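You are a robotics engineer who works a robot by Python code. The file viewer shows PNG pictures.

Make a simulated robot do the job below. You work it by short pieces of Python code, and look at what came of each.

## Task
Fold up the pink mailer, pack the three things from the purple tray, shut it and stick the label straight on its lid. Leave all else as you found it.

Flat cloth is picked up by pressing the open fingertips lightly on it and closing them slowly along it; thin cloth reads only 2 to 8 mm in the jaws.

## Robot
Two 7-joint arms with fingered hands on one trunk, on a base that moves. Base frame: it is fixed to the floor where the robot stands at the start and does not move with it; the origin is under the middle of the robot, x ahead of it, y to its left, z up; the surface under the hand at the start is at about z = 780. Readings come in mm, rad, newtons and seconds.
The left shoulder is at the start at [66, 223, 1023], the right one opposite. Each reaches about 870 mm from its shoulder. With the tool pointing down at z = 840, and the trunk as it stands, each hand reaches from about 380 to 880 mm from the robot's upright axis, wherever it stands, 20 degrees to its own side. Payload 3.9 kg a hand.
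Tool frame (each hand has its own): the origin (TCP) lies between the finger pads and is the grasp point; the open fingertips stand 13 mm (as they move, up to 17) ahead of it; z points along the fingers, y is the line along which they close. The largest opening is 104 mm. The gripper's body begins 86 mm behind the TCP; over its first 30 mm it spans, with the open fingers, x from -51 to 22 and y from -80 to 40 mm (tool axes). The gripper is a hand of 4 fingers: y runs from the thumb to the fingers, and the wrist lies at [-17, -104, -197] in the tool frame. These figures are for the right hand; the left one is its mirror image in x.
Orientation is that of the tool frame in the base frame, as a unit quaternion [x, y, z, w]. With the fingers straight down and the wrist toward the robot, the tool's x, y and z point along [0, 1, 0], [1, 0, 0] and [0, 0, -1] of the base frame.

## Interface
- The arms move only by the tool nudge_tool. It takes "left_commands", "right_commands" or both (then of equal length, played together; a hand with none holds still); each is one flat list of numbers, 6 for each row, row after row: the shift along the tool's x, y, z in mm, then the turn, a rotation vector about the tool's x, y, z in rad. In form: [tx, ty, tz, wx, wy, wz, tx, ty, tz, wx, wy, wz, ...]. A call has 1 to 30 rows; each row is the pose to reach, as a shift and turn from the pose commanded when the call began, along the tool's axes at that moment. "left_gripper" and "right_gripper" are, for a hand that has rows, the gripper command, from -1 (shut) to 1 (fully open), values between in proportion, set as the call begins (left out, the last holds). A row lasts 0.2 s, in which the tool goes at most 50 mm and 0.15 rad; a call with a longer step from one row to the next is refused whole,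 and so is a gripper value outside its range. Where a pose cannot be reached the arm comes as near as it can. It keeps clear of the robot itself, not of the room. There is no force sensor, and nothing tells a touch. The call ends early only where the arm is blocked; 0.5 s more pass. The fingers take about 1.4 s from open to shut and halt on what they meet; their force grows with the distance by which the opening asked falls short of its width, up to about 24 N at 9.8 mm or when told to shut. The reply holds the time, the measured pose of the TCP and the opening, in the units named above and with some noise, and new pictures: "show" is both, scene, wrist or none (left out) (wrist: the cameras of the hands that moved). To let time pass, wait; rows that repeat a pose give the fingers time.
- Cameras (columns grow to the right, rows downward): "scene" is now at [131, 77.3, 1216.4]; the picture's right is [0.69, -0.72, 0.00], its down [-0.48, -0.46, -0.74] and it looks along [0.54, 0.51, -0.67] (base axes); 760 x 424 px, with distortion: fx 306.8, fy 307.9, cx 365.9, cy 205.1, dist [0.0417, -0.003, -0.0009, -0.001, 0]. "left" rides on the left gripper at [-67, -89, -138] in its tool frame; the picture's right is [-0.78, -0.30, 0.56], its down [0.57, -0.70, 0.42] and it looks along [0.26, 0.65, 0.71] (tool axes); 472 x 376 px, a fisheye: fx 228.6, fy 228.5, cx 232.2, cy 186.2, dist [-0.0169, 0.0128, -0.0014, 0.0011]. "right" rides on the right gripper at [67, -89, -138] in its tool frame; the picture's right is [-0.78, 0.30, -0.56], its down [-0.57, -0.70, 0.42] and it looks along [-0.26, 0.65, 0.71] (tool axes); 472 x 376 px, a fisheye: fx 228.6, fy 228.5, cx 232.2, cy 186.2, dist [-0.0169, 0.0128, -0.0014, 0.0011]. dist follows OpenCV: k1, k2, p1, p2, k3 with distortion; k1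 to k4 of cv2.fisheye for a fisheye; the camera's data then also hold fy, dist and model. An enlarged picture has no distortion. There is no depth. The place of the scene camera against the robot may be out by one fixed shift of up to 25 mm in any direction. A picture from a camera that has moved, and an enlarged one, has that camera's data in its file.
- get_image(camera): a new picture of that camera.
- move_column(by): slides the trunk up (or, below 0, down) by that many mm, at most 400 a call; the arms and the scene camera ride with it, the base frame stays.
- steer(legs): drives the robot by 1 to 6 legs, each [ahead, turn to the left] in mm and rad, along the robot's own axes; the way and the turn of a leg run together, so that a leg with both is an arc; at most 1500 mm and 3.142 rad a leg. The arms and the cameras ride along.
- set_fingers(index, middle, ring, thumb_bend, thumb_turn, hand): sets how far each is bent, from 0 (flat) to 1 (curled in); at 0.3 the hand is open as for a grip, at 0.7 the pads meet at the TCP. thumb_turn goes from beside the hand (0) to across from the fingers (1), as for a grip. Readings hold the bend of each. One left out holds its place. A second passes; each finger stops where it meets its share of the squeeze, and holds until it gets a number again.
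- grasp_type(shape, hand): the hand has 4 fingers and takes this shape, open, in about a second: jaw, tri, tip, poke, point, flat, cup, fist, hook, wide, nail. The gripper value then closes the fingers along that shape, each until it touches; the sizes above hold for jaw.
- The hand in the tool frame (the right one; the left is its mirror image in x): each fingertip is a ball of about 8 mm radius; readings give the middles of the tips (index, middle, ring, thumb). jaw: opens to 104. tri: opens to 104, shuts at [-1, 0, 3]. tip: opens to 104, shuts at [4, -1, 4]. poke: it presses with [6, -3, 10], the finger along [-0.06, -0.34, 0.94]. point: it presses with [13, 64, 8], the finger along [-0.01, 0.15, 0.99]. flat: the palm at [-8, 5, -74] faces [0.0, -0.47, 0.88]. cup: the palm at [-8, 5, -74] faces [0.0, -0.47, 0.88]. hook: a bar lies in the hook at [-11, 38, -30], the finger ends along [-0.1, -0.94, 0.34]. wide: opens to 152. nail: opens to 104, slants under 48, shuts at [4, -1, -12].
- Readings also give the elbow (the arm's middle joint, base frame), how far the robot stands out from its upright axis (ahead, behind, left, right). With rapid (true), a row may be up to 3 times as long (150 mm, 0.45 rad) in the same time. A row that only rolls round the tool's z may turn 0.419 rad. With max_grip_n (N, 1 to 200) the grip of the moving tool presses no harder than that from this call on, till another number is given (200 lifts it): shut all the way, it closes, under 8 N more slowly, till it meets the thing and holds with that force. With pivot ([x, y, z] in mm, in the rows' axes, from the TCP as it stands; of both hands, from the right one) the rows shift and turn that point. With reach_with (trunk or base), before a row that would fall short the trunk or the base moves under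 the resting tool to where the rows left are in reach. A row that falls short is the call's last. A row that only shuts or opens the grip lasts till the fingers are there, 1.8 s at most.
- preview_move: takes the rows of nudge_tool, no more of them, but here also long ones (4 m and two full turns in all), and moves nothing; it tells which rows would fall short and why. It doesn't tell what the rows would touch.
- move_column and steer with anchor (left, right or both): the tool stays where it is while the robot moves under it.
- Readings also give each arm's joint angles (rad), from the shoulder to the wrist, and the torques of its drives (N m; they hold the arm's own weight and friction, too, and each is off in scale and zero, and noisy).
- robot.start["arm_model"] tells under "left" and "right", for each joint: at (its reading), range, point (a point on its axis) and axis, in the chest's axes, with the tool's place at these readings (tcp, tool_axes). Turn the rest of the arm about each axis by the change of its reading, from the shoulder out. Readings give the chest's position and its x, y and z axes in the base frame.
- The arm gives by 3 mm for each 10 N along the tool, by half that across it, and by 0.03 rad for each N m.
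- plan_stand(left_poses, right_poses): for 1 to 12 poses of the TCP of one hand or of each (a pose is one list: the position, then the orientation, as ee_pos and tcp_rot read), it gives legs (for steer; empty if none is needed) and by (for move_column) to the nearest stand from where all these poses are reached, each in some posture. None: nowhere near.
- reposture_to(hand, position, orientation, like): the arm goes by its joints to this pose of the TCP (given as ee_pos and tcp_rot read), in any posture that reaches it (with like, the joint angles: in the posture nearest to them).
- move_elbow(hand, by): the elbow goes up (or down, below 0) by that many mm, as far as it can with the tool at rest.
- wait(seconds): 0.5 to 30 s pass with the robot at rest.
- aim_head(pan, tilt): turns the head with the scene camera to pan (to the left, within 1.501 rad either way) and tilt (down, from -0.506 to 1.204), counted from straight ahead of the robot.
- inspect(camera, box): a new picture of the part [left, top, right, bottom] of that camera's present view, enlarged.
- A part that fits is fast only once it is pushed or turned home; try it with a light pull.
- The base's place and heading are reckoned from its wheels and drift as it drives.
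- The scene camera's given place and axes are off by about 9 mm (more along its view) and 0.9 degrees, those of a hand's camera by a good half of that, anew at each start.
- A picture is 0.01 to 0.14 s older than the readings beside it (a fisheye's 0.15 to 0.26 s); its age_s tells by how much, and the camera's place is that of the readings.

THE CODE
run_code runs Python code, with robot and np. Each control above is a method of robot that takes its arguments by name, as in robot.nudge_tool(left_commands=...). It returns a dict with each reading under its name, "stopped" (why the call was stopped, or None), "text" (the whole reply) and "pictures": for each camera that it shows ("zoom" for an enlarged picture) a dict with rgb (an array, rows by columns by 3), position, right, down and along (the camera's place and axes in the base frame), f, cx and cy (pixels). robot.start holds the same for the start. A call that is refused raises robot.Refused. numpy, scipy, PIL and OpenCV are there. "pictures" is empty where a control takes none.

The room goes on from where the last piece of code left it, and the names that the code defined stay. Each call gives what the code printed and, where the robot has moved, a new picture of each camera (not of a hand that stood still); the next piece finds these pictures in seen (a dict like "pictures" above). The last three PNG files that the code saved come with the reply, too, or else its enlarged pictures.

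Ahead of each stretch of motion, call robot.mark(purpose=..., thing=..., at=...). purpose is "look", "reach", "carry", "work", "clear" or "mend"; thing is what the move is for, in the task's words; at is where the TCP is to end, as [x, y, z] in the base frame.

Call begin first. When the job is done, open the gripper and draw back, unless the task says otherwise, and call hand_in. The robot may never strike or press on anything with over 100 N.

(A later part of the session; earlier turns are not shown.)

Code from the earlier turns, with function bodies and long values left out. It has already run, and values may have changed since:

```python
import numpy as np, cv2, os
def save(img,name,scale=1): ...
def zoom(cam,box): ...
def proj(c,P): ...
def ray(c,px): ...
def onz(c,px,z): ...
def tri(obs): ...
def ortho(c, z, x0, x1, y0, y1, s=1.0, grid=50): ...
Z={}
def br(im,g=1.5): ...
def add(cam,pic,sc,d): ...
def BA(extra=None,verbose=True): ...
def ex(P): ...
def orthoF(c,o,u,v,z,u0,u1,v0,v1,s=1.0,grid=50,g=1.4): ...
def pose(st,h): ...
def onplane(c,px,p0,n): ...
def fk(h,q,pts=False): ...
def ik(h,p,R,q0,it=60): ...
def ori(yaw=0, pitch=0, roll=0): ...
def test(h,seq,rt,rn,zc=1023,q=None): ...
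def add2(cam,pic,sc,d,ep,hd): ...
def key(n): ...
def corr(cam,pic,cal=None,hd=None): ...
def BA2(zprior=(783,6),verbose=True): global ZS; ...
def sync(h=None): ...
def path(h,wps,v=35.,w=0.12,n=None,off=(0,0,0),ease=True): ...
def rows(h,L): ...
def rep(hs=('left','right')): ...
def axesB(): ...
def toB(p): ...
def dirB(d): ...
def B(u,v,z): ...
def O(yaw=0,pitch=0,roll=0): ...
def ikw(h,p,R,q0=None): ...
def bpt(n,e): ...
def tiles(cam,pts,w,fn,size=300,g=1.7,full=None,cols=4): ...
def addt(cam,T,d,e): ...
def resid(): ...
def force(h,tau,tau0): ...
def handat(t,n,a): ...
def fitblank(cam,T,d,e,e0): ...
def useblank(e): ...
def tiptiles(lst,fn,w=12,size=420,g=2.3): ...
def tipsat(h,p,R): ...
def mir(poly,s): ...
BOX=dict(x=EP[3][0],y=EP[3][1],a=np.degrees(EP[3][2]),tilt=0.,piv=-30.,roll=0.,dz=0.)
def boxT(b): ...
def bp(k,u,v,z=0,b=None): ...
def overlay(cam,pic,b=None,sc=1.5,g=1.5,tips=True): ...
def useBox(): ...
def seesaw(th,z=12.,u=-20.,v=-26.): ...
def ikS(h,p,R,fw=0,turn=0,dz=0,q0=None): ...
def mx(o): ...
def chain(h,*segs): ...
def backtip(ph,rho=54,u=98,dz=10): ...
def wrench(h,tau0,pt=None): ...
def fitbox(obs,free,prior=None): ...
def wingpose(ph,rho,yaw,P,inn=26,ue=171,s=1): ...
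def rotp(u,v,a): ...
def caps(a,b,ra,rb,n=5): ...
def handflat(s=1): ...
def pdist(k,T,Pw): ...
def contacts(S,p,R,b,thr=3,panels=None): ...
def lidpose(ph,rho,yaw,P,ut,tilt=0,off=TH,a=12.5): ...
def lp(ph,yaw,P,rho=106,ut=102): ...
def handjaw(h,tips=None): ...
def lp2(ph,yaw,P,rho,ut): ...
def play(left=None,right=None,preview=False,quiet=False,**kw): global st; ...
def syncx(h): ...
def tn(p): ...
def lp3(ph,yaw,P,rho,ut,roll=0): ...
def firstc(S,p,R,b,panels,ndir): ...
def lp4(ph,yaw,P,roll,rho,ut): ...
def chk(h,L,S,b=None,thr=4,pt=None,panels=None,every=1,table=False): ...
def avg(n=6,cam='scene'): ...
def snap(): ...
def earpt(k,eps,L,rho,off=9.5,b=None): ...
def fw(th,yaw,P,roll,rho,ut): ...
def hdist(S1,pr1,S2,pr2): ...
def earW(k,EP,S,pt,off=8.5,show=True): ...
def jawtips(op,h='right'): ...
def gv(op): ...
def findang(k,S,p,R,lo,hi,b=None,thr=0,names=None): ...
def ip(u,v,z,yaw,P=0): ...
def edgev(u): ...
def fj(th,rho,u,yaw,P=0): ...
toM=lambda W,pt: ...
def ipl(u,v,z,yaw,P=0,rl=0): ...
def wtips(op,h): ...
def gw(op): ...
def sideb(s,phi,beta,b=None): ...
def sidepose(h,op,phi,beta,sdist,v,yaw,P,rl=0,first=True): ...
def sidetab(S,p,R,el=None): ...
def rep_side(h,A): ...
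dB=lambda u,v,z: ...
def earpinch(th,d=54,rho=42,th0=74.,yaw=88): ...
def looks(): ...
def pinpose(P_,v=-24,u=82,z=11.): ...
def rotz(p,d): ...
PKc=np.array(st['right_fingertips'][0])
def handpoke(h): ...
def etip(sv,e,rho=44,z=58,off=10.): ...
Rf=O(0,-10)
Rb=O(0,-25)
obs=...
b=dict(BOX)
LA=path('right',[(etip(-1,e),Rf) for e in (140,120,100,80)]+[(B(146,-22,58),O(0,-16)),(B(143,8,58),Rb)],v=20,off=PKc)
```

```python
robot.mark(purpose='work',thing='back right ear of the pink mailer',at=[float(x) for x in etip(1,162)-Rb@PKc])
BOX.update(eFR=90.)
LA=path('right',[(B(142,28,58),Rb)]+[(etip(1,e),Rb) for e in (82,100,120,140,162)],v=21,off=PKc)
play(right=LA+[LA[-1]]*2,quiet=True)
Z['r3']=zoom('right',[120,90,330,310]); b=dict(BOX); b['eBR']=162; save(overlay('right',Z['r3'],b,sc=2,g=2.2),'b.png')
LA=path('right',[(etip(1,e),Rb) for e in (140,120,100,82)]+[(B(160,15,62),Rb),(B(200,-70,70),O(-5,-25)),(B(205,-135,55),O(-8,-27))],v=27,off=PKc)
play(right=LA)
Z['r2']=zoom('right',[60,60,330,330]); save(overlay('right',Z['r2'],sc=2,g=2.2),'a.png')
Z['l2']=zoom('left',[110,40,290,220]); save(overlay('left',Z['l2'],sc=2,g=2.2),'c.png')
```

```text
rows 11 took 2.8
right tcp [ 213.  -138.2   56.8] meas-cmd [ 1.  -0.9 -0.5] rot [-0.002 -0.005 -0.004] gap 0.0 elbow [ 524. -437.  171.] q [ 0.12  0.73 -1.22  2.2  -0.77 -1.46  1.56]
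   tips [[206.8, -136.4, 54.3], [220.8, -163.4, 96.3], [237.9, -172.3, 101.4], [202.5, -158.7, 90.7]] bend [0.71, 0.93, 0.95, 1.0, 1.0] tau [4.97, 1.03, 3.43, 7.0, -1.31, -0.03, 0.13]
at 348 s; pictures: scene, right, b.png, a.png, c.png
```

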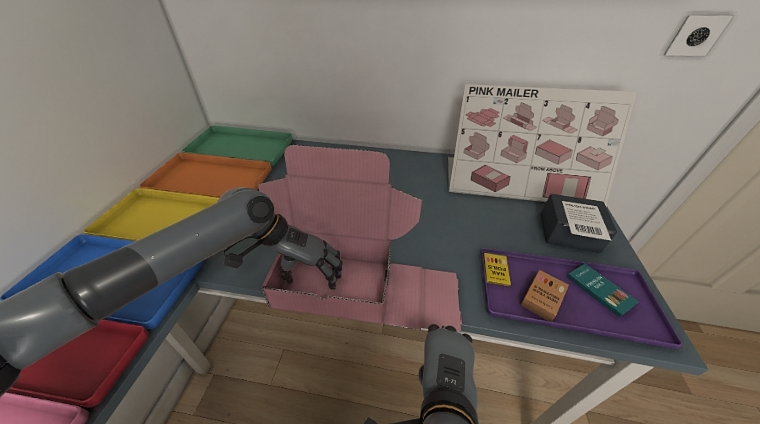

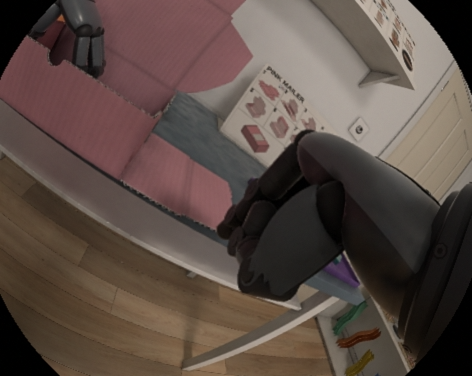

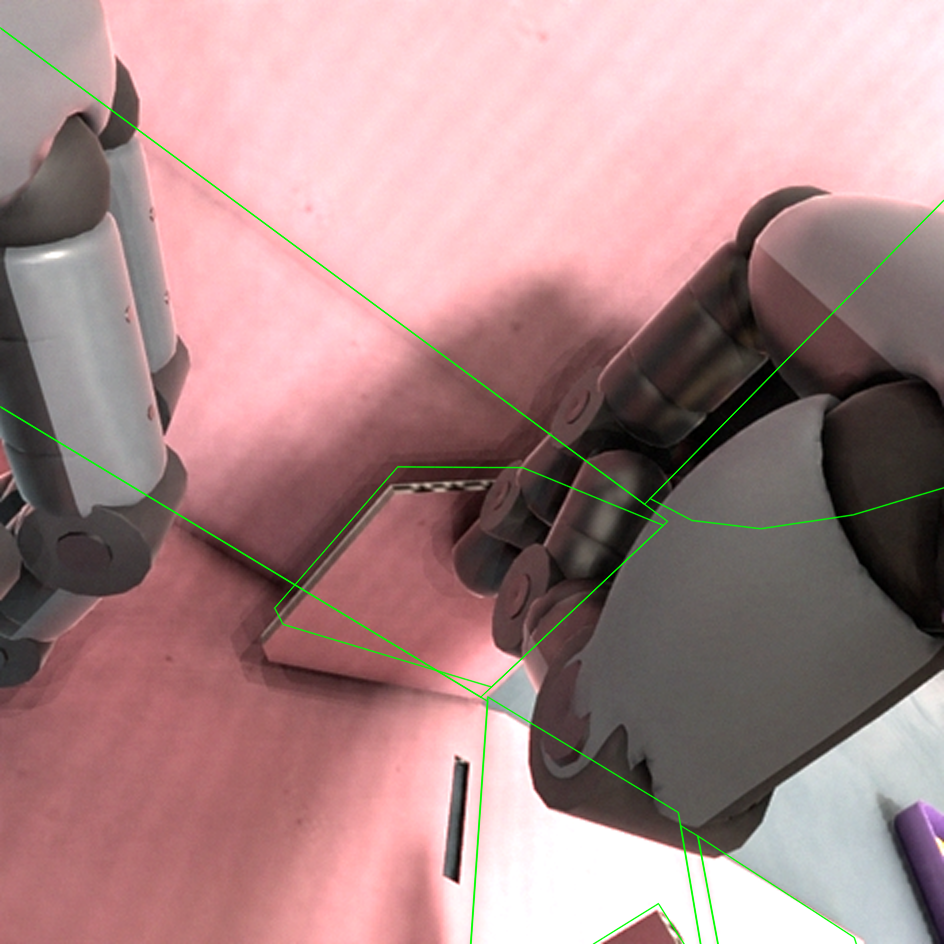

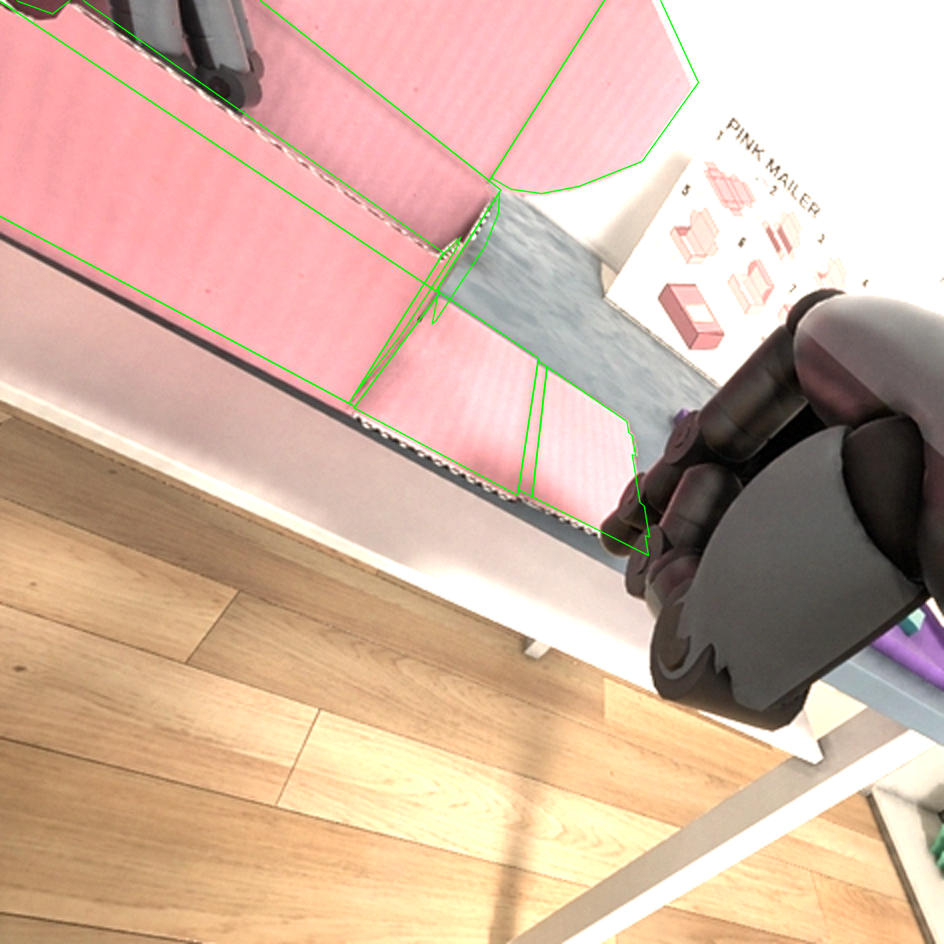

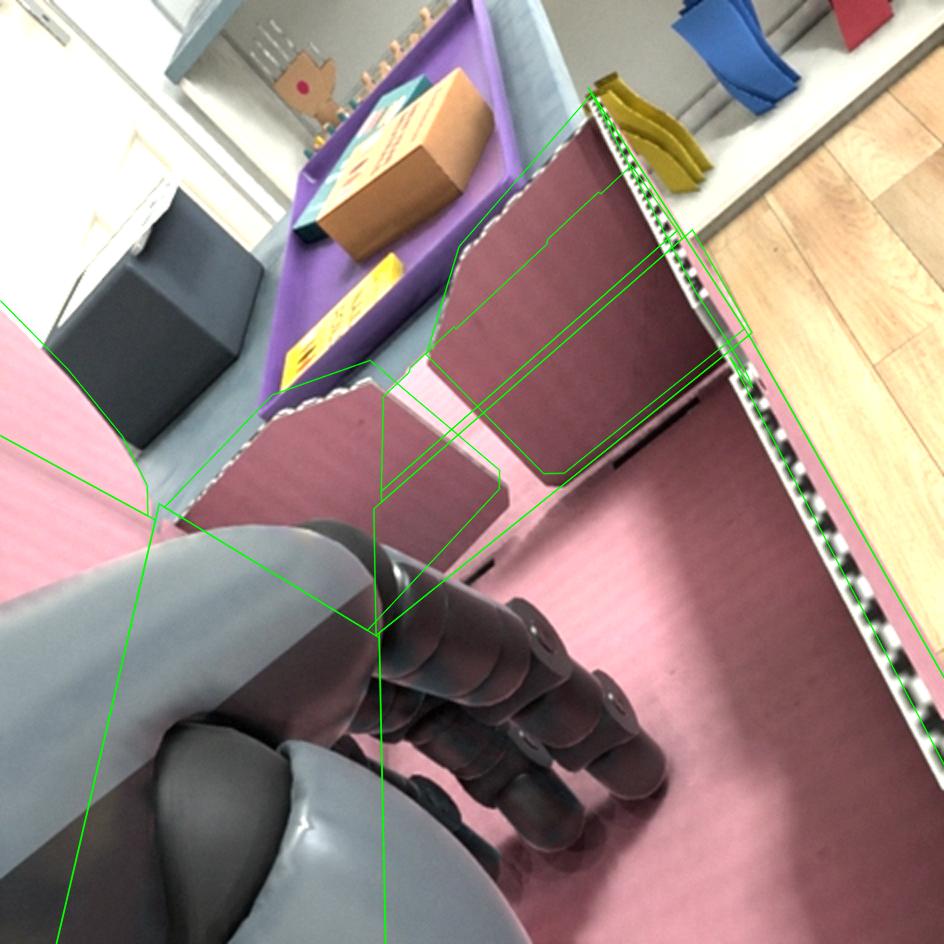

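```python
BOX.update(eBR=87.,eFR=90.)
Z['z3']=zoom('scene',[370,280,500,350]); im=overlay('scene',Z['z3'],sc=2)
c_=corr('scene',Z['z3'])
for u_ in range(100,330,20):
    q_=(proj(c_,B(u_,edgev(u_),0))+0.5)*2-0.5; cv2.drawMarker(im,tuple(int(x) for x in q_),(255,0,0),cv2.MARKER_CROSS,8,1)
save(im,'c.png')
AR=[(152,-8,0,18,-66,-8,-27),(152,0,0,18,-65,-7,-24),(152,10,3,18,-64,-6,-21),(152,25,8,18,-55,0,-11),(152,42,12,20,-48,10,-1),(152,56,16,24,-44,25,7),(152,68,20,30,-36,45,9),(152,77,25,36,-25,68,4),(152,85,30,42,-12,86,-8)]
WR=rep_side('right',AR)
```

```text
(152, -8, 0) idx [213 -66 -31] th [ 207 -215 -110] e0 [-0.2  0.5 -1.   1.7 -1.1 -1.   1.7] el [ 472 -520  137] tab 8 oh 207 ('middle', 'iR', [240, -75, -10]) {'index-iR': 3.3, 'ring-iR': 3.0}
(152, 0, 0) idx [217 -65 -16] th [ 213 -218  -87] e0 [-0.2  0.5 -0.9  1.8 -1.  -1.   1.6] el [ 471 -536  139] tab 6 oh 208 ('middle', 'iR', [242, -73, -11]) {'index-iR': 0.5, 'ring-iR': 5.7}
(152, 10, 3) idx [220 -64   3] th [ 218 -220  -60] e0 [-0.2  0.5 -0.9  1.9 -0.9 -1.   1.4] el [ 475 -540  142] tab 6 oh 209 ('index', 'iR', [218, -72, -12]) {'middle-iR': 0.7}
(152, 25, 8) idx [224 -55  21] th [ 239 -219  -14] e0 [-0.2  0.6 -0.8  2.1 -0.5 -1.1  1.1] el [ 490 -527  147] tab 10 oh 209 ('index', 'iR', [231, -75, -11]) {'middle-iR': 0.9}
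(152, 42, 12) idx [215 -48  55] th [ 259 -211   49] e0 [-0.1  0.6 -0.7  2.3 -0.  -1.3  0.7] el [ 498 -487  149] tab 45 oh 196 ('index', 'iR', [251, -68, -13]) {}
(152, 56, 16) idx [188 -44  87] th [ 272 -189  105] e0 [ 0.3  0.9 -0.7  2.4  0.5 -1.4  0.7] el [ 559 -387  218] tab 77 oh 172 ('index', 'iR', [263, -57, -13]) {}
(152, 68, 20) idx [160 -36 108] th [ 288 -143  131] e0 [ 0.6  1.1 -0.9  2.3  0.9 -1.2  0.5] el [ 579 -329  296] tab 97 oh 148 ('index', 'iR', [229, -36, -12]) {}
(152, 77, 25) idx [138 -25 120] th [300 -74 128] e0 [ 0.8  1.1 -0.9  2.1  1.3 -1.  -0.1] el [ 571 -302  319] tab 109 oh 131 ('index', 'iR', [235, -25, -12]) {}
(152, 85, 30) idx [116 -12 127] th [283  -9 100] e0 [ 0.7  0.9 -0.7  1.8  1.6 -1.1 -0.8] el [ 533 -284  279] tab 91 oh 110 ('middle', 'iR', [239, 13, -12]) {'index-iR': 0.3, 'ring-iR': 5.5}
at 348 s; pictures: c.png
```

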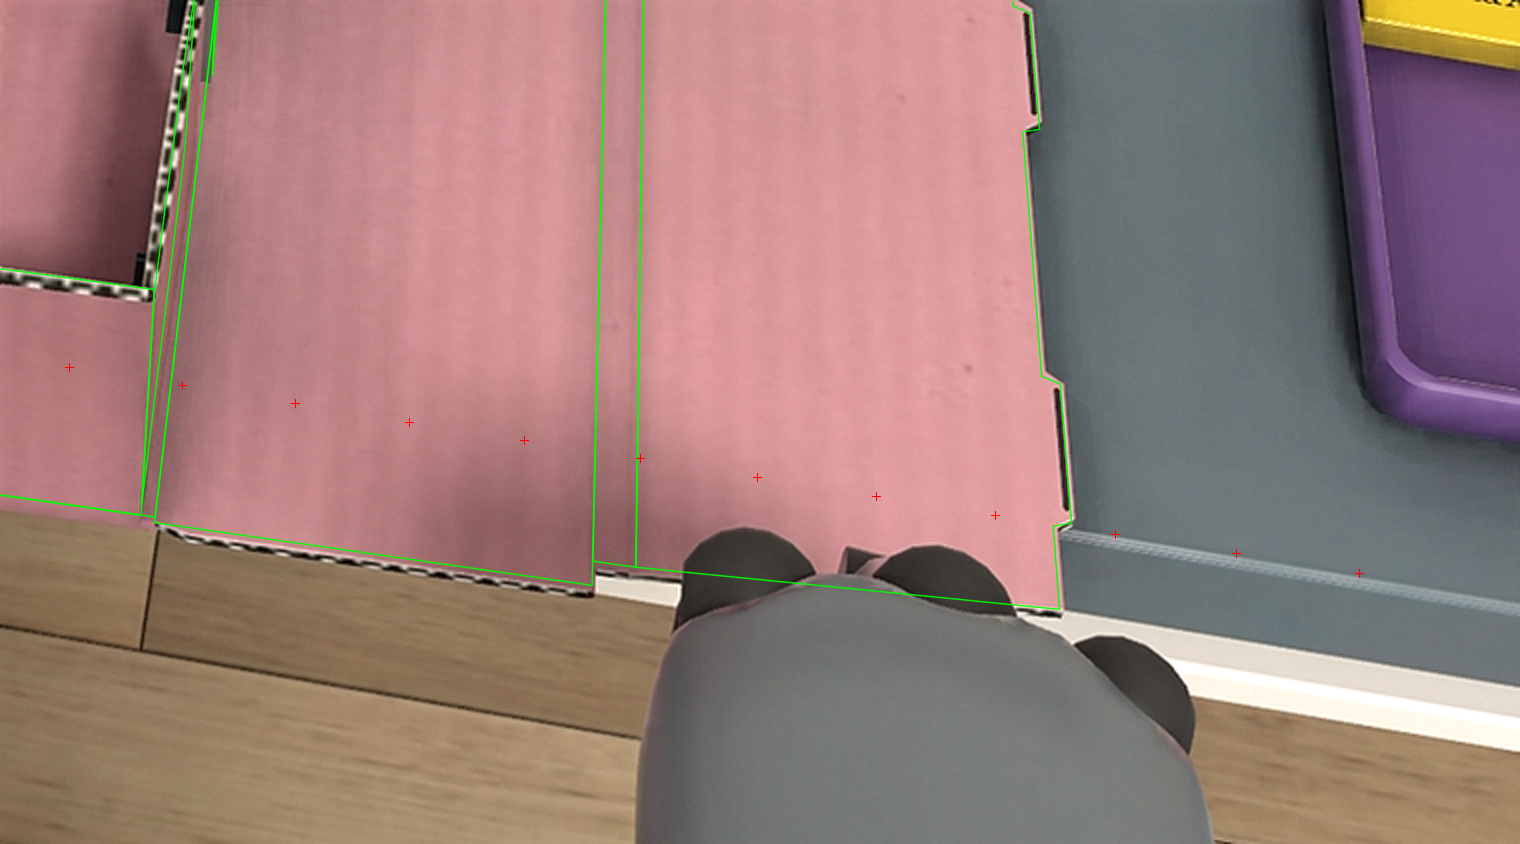

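```python
robot.mark(purpose='reach',thing='right side flap of the pink mailer',at=[float(x) for x in WR[0][0]])
st=robot.grasp_type(shape='wide',hand='right')
TWr=wtips(152,'right'); SWr=handjaw('right',TWr); print(st['right_fingertips'])
p0,R0w=WR[0]; i0=p0+R0w@TWr[0]
LA=path('right',[(i0+dB(0,-26,75),R0w),(i0+dB(0,-26,15),R0w),(i0+dB(0,-16,0),R0w),(i0,R0w)],v=34,off=TWr[0])
chk('right',LA,SWr,thr=8,pt=TWr[0]); print([sidetab(SWr,p,R) for p,R in LA])
play(right=LA,preview=True)
```

```text
[[15.6, 80.5, -12.7], [-11.3, 77.7, -10.9], [-36.1, 72.3, -10.7], [0.4, -76.2, -5.7]]
0 [210 -79  88] e0 q4 2.12 el [ 471 -548  142] {}
1 [213 -90  62] e0 q4 2.06 el [ 473 -561  146] {}
2 [213 -92  31] e0 q4 1.97 el [ 475 -558  146] {}
3 [213 -92  -1] e0 q4 1.87 el [ 473 -553  144] {}
4 [213 -87 -28] e0 q4 1.76 el [ 468 -546  140] {}
5 [213 -66 -31] e0 q4 1.72 el [ 460 -535  135] {}
[83, 64, 44, 34, 28, 8]
6 rows; every row is in reach
at 349 s; pictures: scene, right
```

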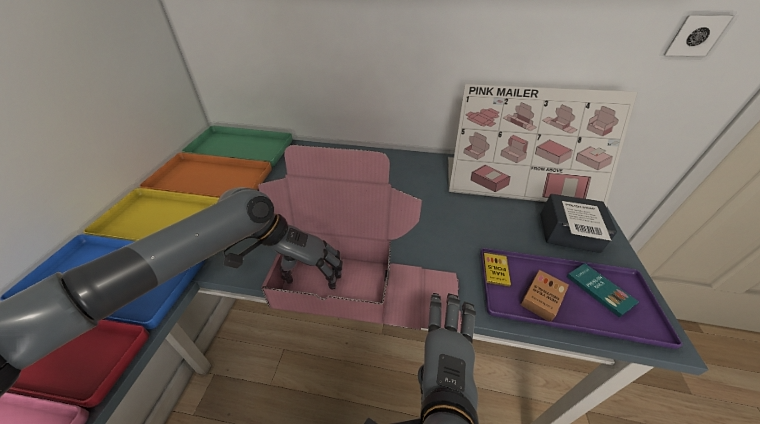

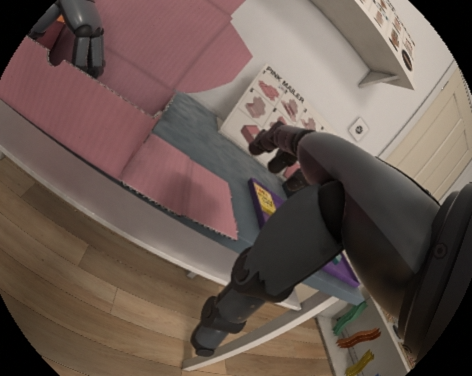

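```python
play(right=LA)
Z['r2']=zoom('right',[170,70,350,250]); save(overlay('right',Z['r2'],sc=2,g=2.4),'a.png')
Z['z3']=zoom('scene',[370,280,500,350]); save(overlay('scene',Z['z3'],sc=2),'c.png')
print([round(edgev(u_),1) for u_ in (213,240,265)])
```

```text
rows 6 took 2.1
right tcp [ 218.6 -133.8  -81.8] meas-cmd [ 0.3  2.1 -0.1] rot [-0.001 -0.003 -0.   ] gap 150.6 elbow [ 507. -444.  157.] q [ 0.11  0.66 -1.3   1.76 -0.9  -1.26  1.89]
   tips [[213.2, -65.1, -31.6], [239.3, -67.5, -32.0], [264.6, -72.8, -28.6], [207.4, -214.6, -107.8]] bend [0.14, 0.16, 0.13, 0.0, 0.96] tau [4.45, 1.47, 2.51, 7.01, -1.31, -0.25, 0.18]
[np.float64(-49.9), np.float64(-50.5), np.float64(-51.1)]
at 350 s; pictures: scene, right, a.png, c.png
```

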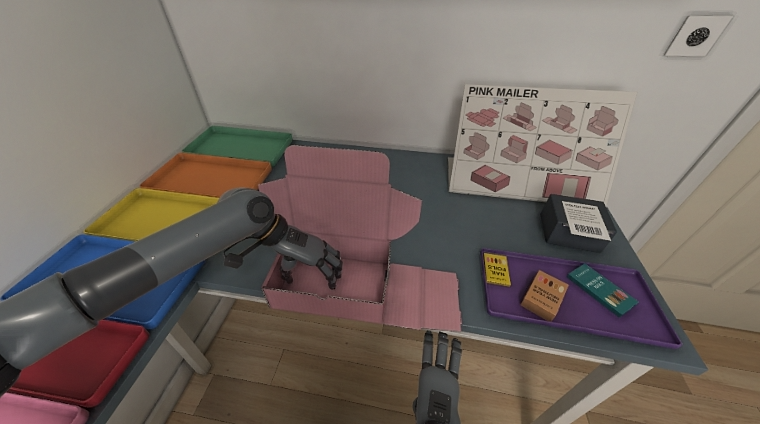

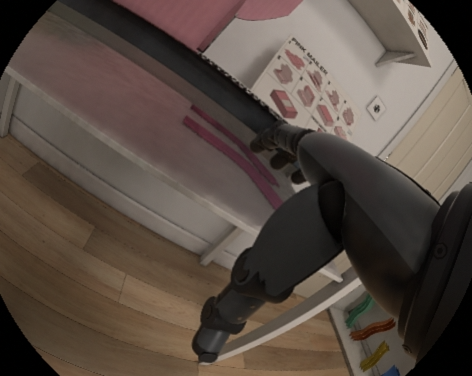

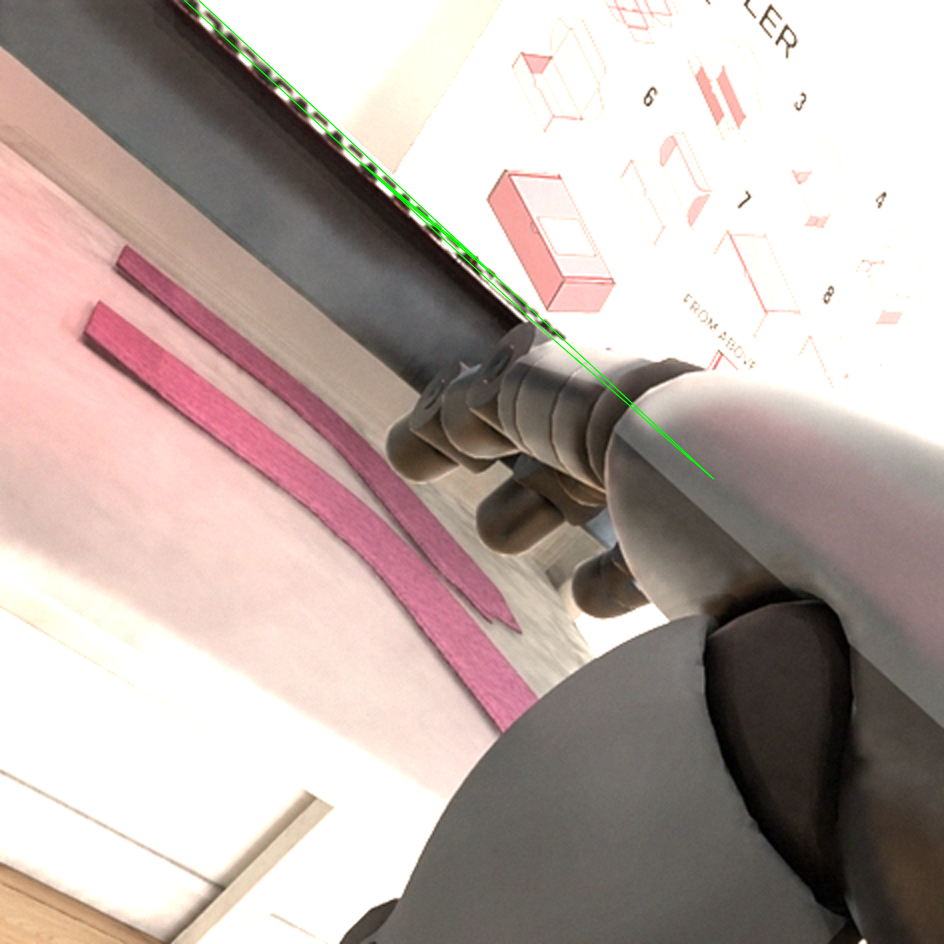

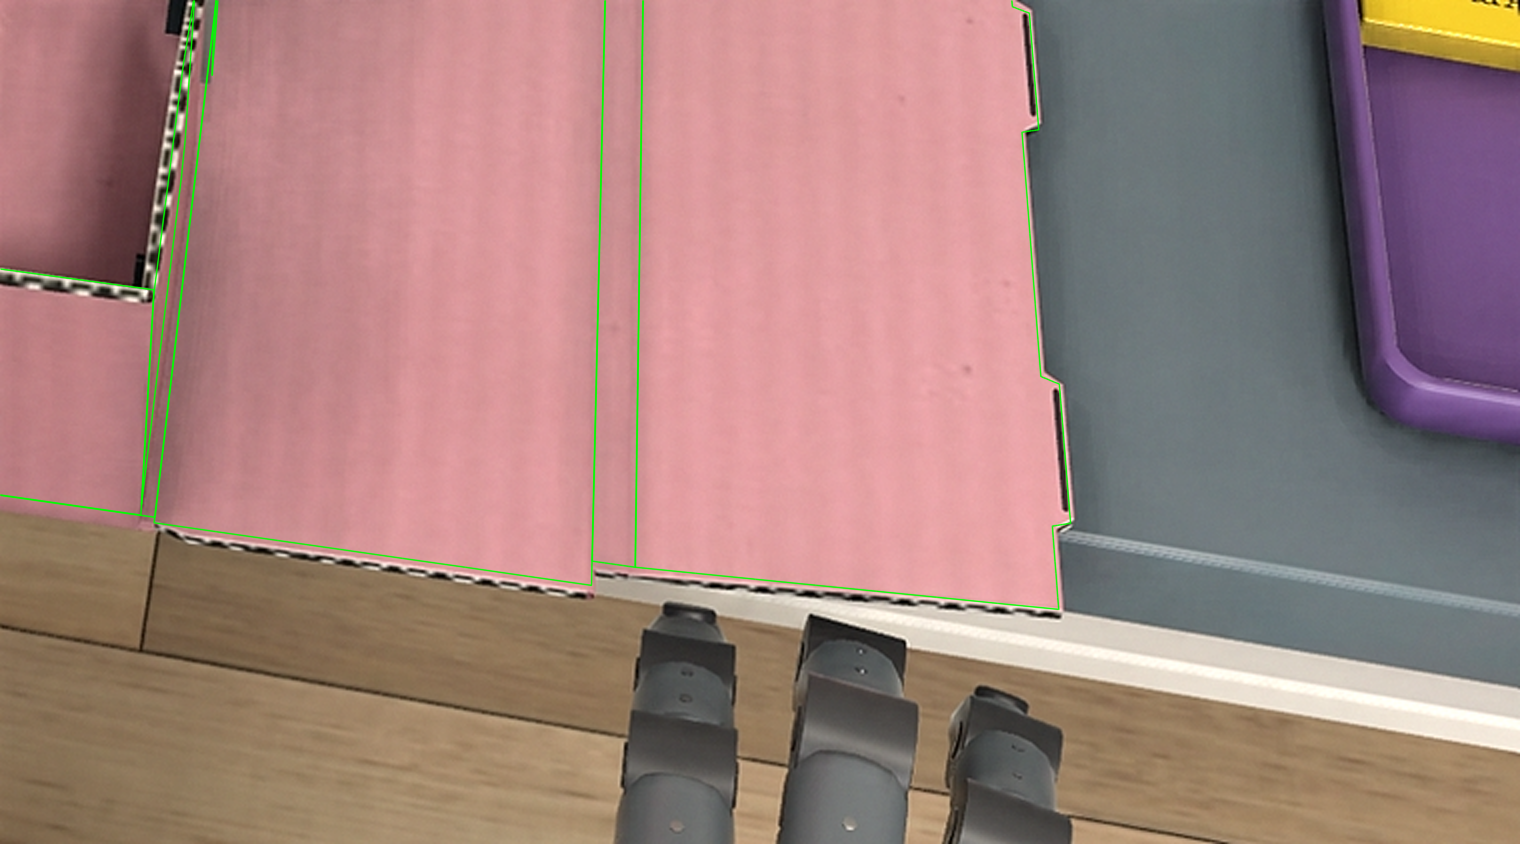

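```python
W=[(B(213,-65,-24),O(-7,-44)),(B(215,-64.5,-8),O(-6,-46)),(B(218,-64.5,9),O(-5,-42)),(B(222,-52,22),O(-2,-30)),(B(221,-47,40),O(3,-14)),(WR[4][0]+WR[4][1]@TWr[0],WR[4][1])]
LA=path('right',W,v=16,w=0.125,off=TWr[0]); print(len(LA),[sidetab(SWr,p,R) for p,R in LA])
q=None
for p,R in LA[::2]:
    q,e,er,el=ikw('right',p,R,q); print(np.round(toB(p+R@TWr[0])),round(e,1),np.round(q,1),np.round(toB(el)))
play(right=LA,preview=True)
```

```text
13 [7, 7, 7, 6, 6, 8, 10, 16, 23, 29, 35, 40, 45]
[213. -66. -31.] 0.0 [-0.1  0.5 -1.   1.7 -1.2 -1.   1.8] [ 471. -516.  137.]
[213. -65. -25.] 0.0 [-0.1  0.5 -1.   1.5 -1.5 -1.1  2.1] [ 466. -502.  134.]
[217. -65.   0.] 0.0 [-0.1  0.5 -1.   1.6 -1.5 -1.1  2.1] [ 482. -503.  141.]
[221. -54.  19.] 0.0 [-0.2  0.6 -0.9  1.8 -1.2 -0.9  1.7] [ 494. -530.  150.]
[222. -48.  33.] 0.0 [-0.2  0.6 -0.9  2.1 -0.7 -1.   1.3] [ 505. -526.  156.]
[220. -47.  45.] 0.0 [-0.1  0.6 -0.8  2.2 -0.3 -1.1  0.9] [ 507. -508.  155.]
[215. -48.  55.] 0.0 [-0.1  0.6 -0.7  2.3 -0.  -1.3  0.7] [ 501. -485.  151.]
13 rows; every row is in reach
at 350 s; pictures: scene
```

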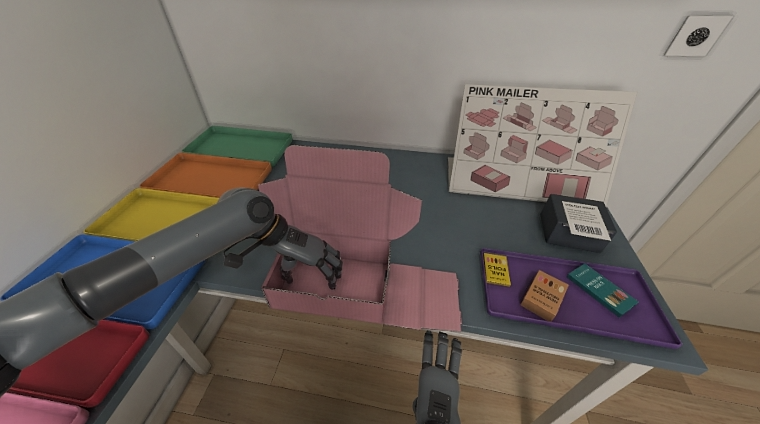

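```python
robot.mark(purpose='work',thing='right side wall of the pink mailer',at=[float(x) for x in WR[-1][0]])
play(right=LA); rep(['left'])
BOX.update(sideb('R',42,12))
Z['r2']=zoom('right',[60,40,340,320]); save(overlay('right',Z['r2'],sc=2,g=2.4),'a.png')
Z['z2']=zoom('scene',[330,190,490,345]); save(overlay('scene',Z['z2'],sc=2),'c.png')
Z['l2']=zoom('left',[110,0,310,200]); save(overlay('left',Z['l2'],sc=2,g=2.2),'b.png')
```

```text
rows 13 took 3.0
right tcp [ 243.6 -127.9   39.3] meas-cmd [-0.7  0.  -0.4] rot [-0.003 -0.004 -0.007] gap 151.0 elbow [ 587. -384.  257.] q [ 0.35  1.07 -1.11  2.36  0.1  -1.22  1.29]
   tips [[214.8, -48.0, 55.1], [240.9, -43.6, 53.8], [266.3, -39.5, 57.6], [257.8, -211.4, 51.9]] bend [0.13, 0.16, 0.13, 0.0, 0.96] tau [8.54, 3.53, 5.94, 6.04, -1.42, 0.37, 0.27]
left tcp [-47.7  -2.6  13.9] meas-cmd [ 1.1  4.1 10.9] rot [ 0.015 -0.007  0.004] gap 79.0 elbow [-286. -323.  258.] q [ 0.6   0.89 -0.71  1.62  1.57 -1.12 -0.96]
   tips [[0.3, -7.7, 10.2], [-1.4, 14.2, 10.6], [-3.8, 36.9, 14.4], [-96.7, -9.3, 10.8]] bend [0.4, 0.4, 0.39, 0.4, 0.98] tau [4.4, 3.98, 0.02, -0.13, -1.08, -0.81, -0.35]
at 353 s; pictures: scene, right, a.png, c.png, b.png
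```

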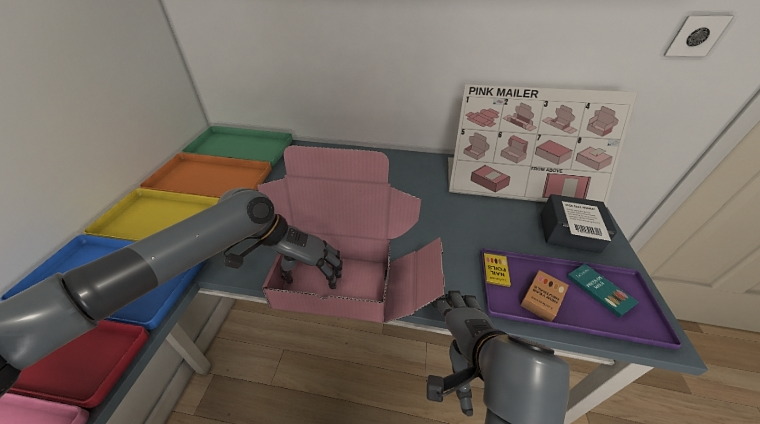

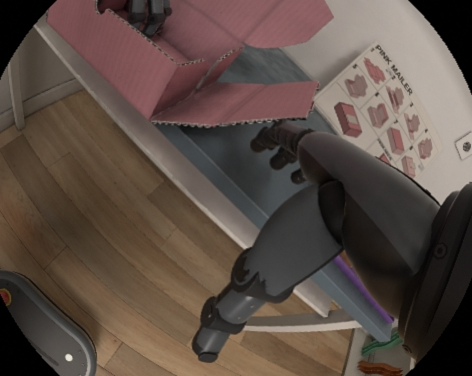

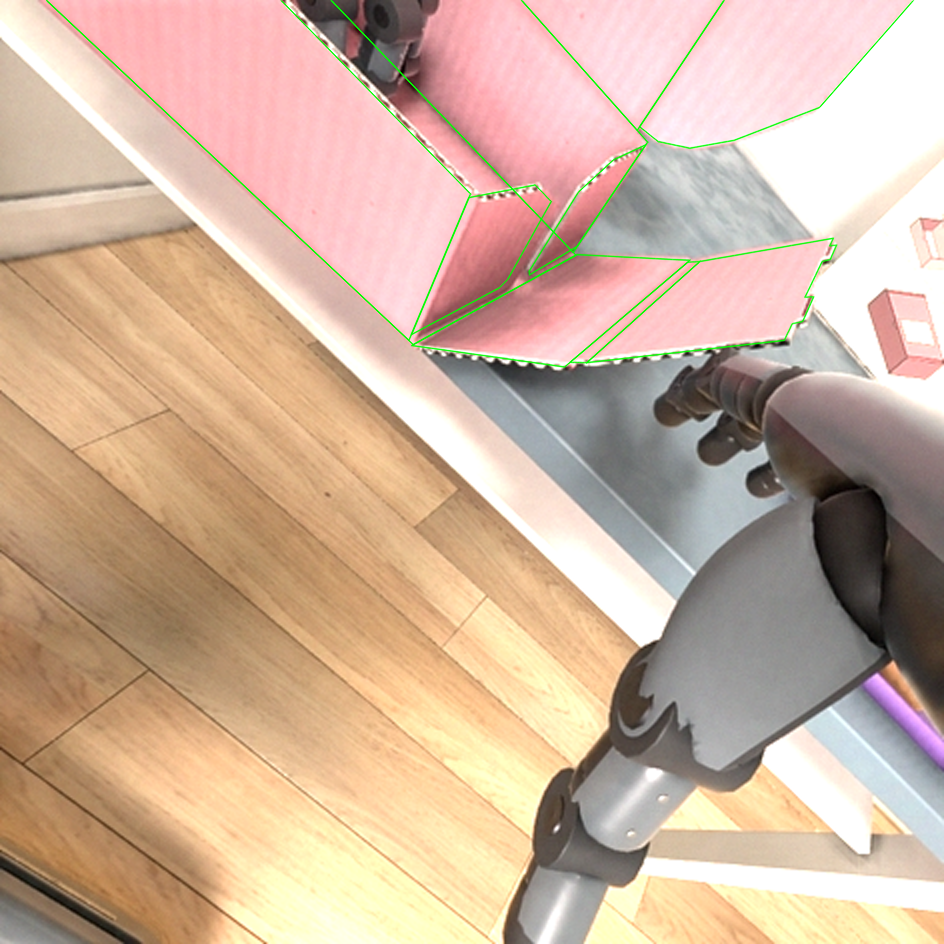

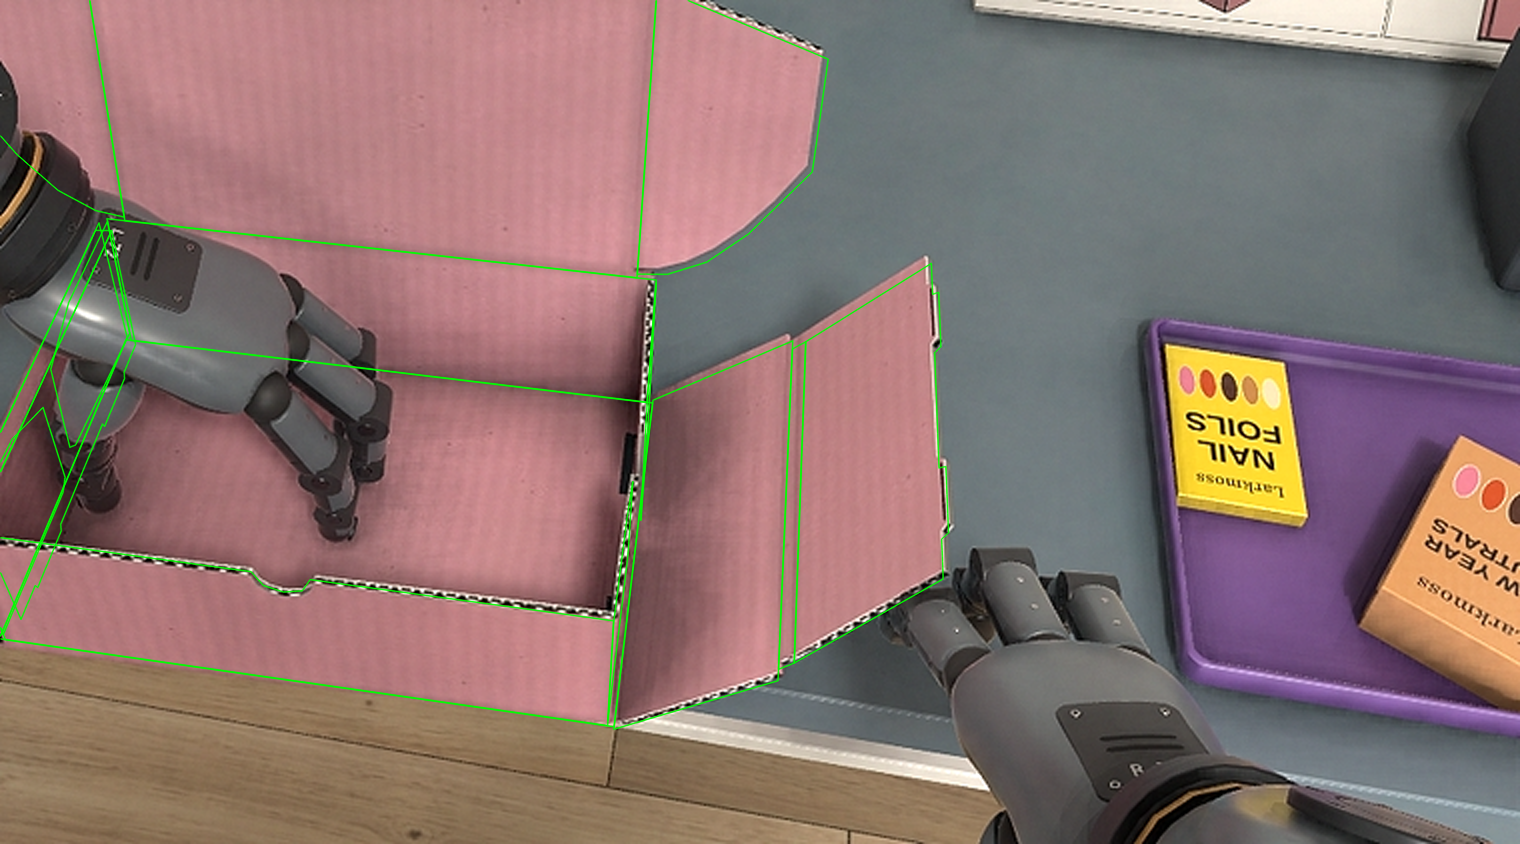

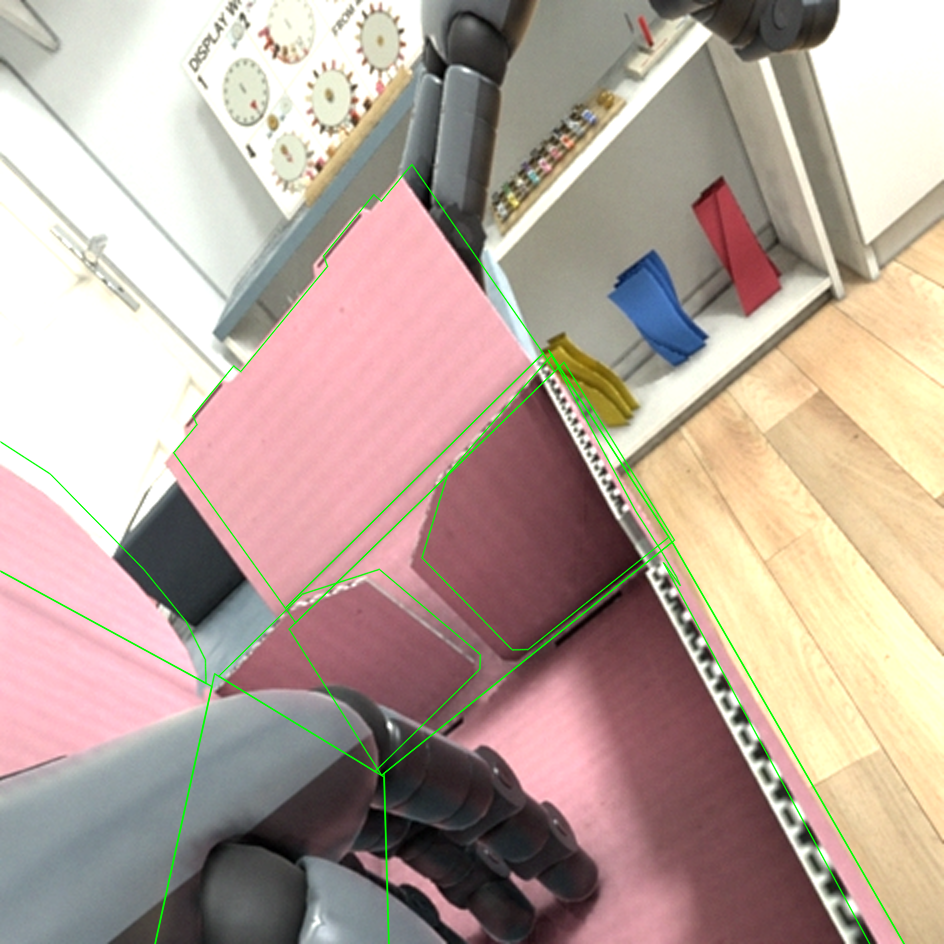

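```python
LA=path('right',[(p+R@TWr[0],R) for p,R in WR[5:]],v=18,w=0.125,off=TWr[0]); print(len(LA))
r=play(right=LA,preview=True)
assert 'every row is in reach' in r['text']
play(right=LA); rep(['left'])
BOX.update(sideb('R',85,30))
def looksR():
    Z['r2']=zoom('right',[110,20,390,300]); save(overlay('right',Z['r2'],sc=2,g=2.4),'a.png')
    Z['z2']=zoom('scene',[330,190,450,335]); save(overlay('scene',Z['z2'],sc=2),'c.png')
    Z['l2']=zoom('left',[90,0,290,200]); save(overlay('left',Z['l2'],sc=2,g=2.2),'b.png')
looksR()
```

```text
14
14 rows; every row is in reach
rows 14 took 3.2
right tcp [198.   -1.6  99.9] meas-cmd [-0.2  1.3 -1.1] rot [ 0.003  0.001 -0.   ] gap 151.2 elbow [ 542. -272.  312.] q [ 0.83  0.94 -0.89  1.76  1.74 -0.98 -0.77]
   tips [[118.7, -10.9, 127.0], [118.0, 15.3, 124.8], [120.4, 41.0, 128.5], [283.4, -7.5, 101.7]] bend [0.14, 0.16, 0.13, 0.0, 0.96] tau [15.53, 4.45, 8.62, 2.99, -0.15, 0.78, 0.28]
left tcp [-47.7  -2.7  13.9] meas-cmd [ 1.1  4.  10.9] rot [ 0.015 -0.007  0.004] gap 79.0 elbow [-290. -320.  263.] q [ 0.6   0.89 -0.71  1.62  1.57 -1.12 -0.96]
   tips [[0.3, -7.8, 10.2], [-1.4, 14.1, 10.6], [-3.8, 36.8, 14.4], [-96.7, -9.4, 10.8]] bend [0.4, 0.4, 0.39, 0.4, 0.98] tau [4.32, 3.96, -0.06, 0.46, -1.05, -0.78, -0.26]
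at 357 s; pictures: scene, right, a.png, c.png, b.png
```

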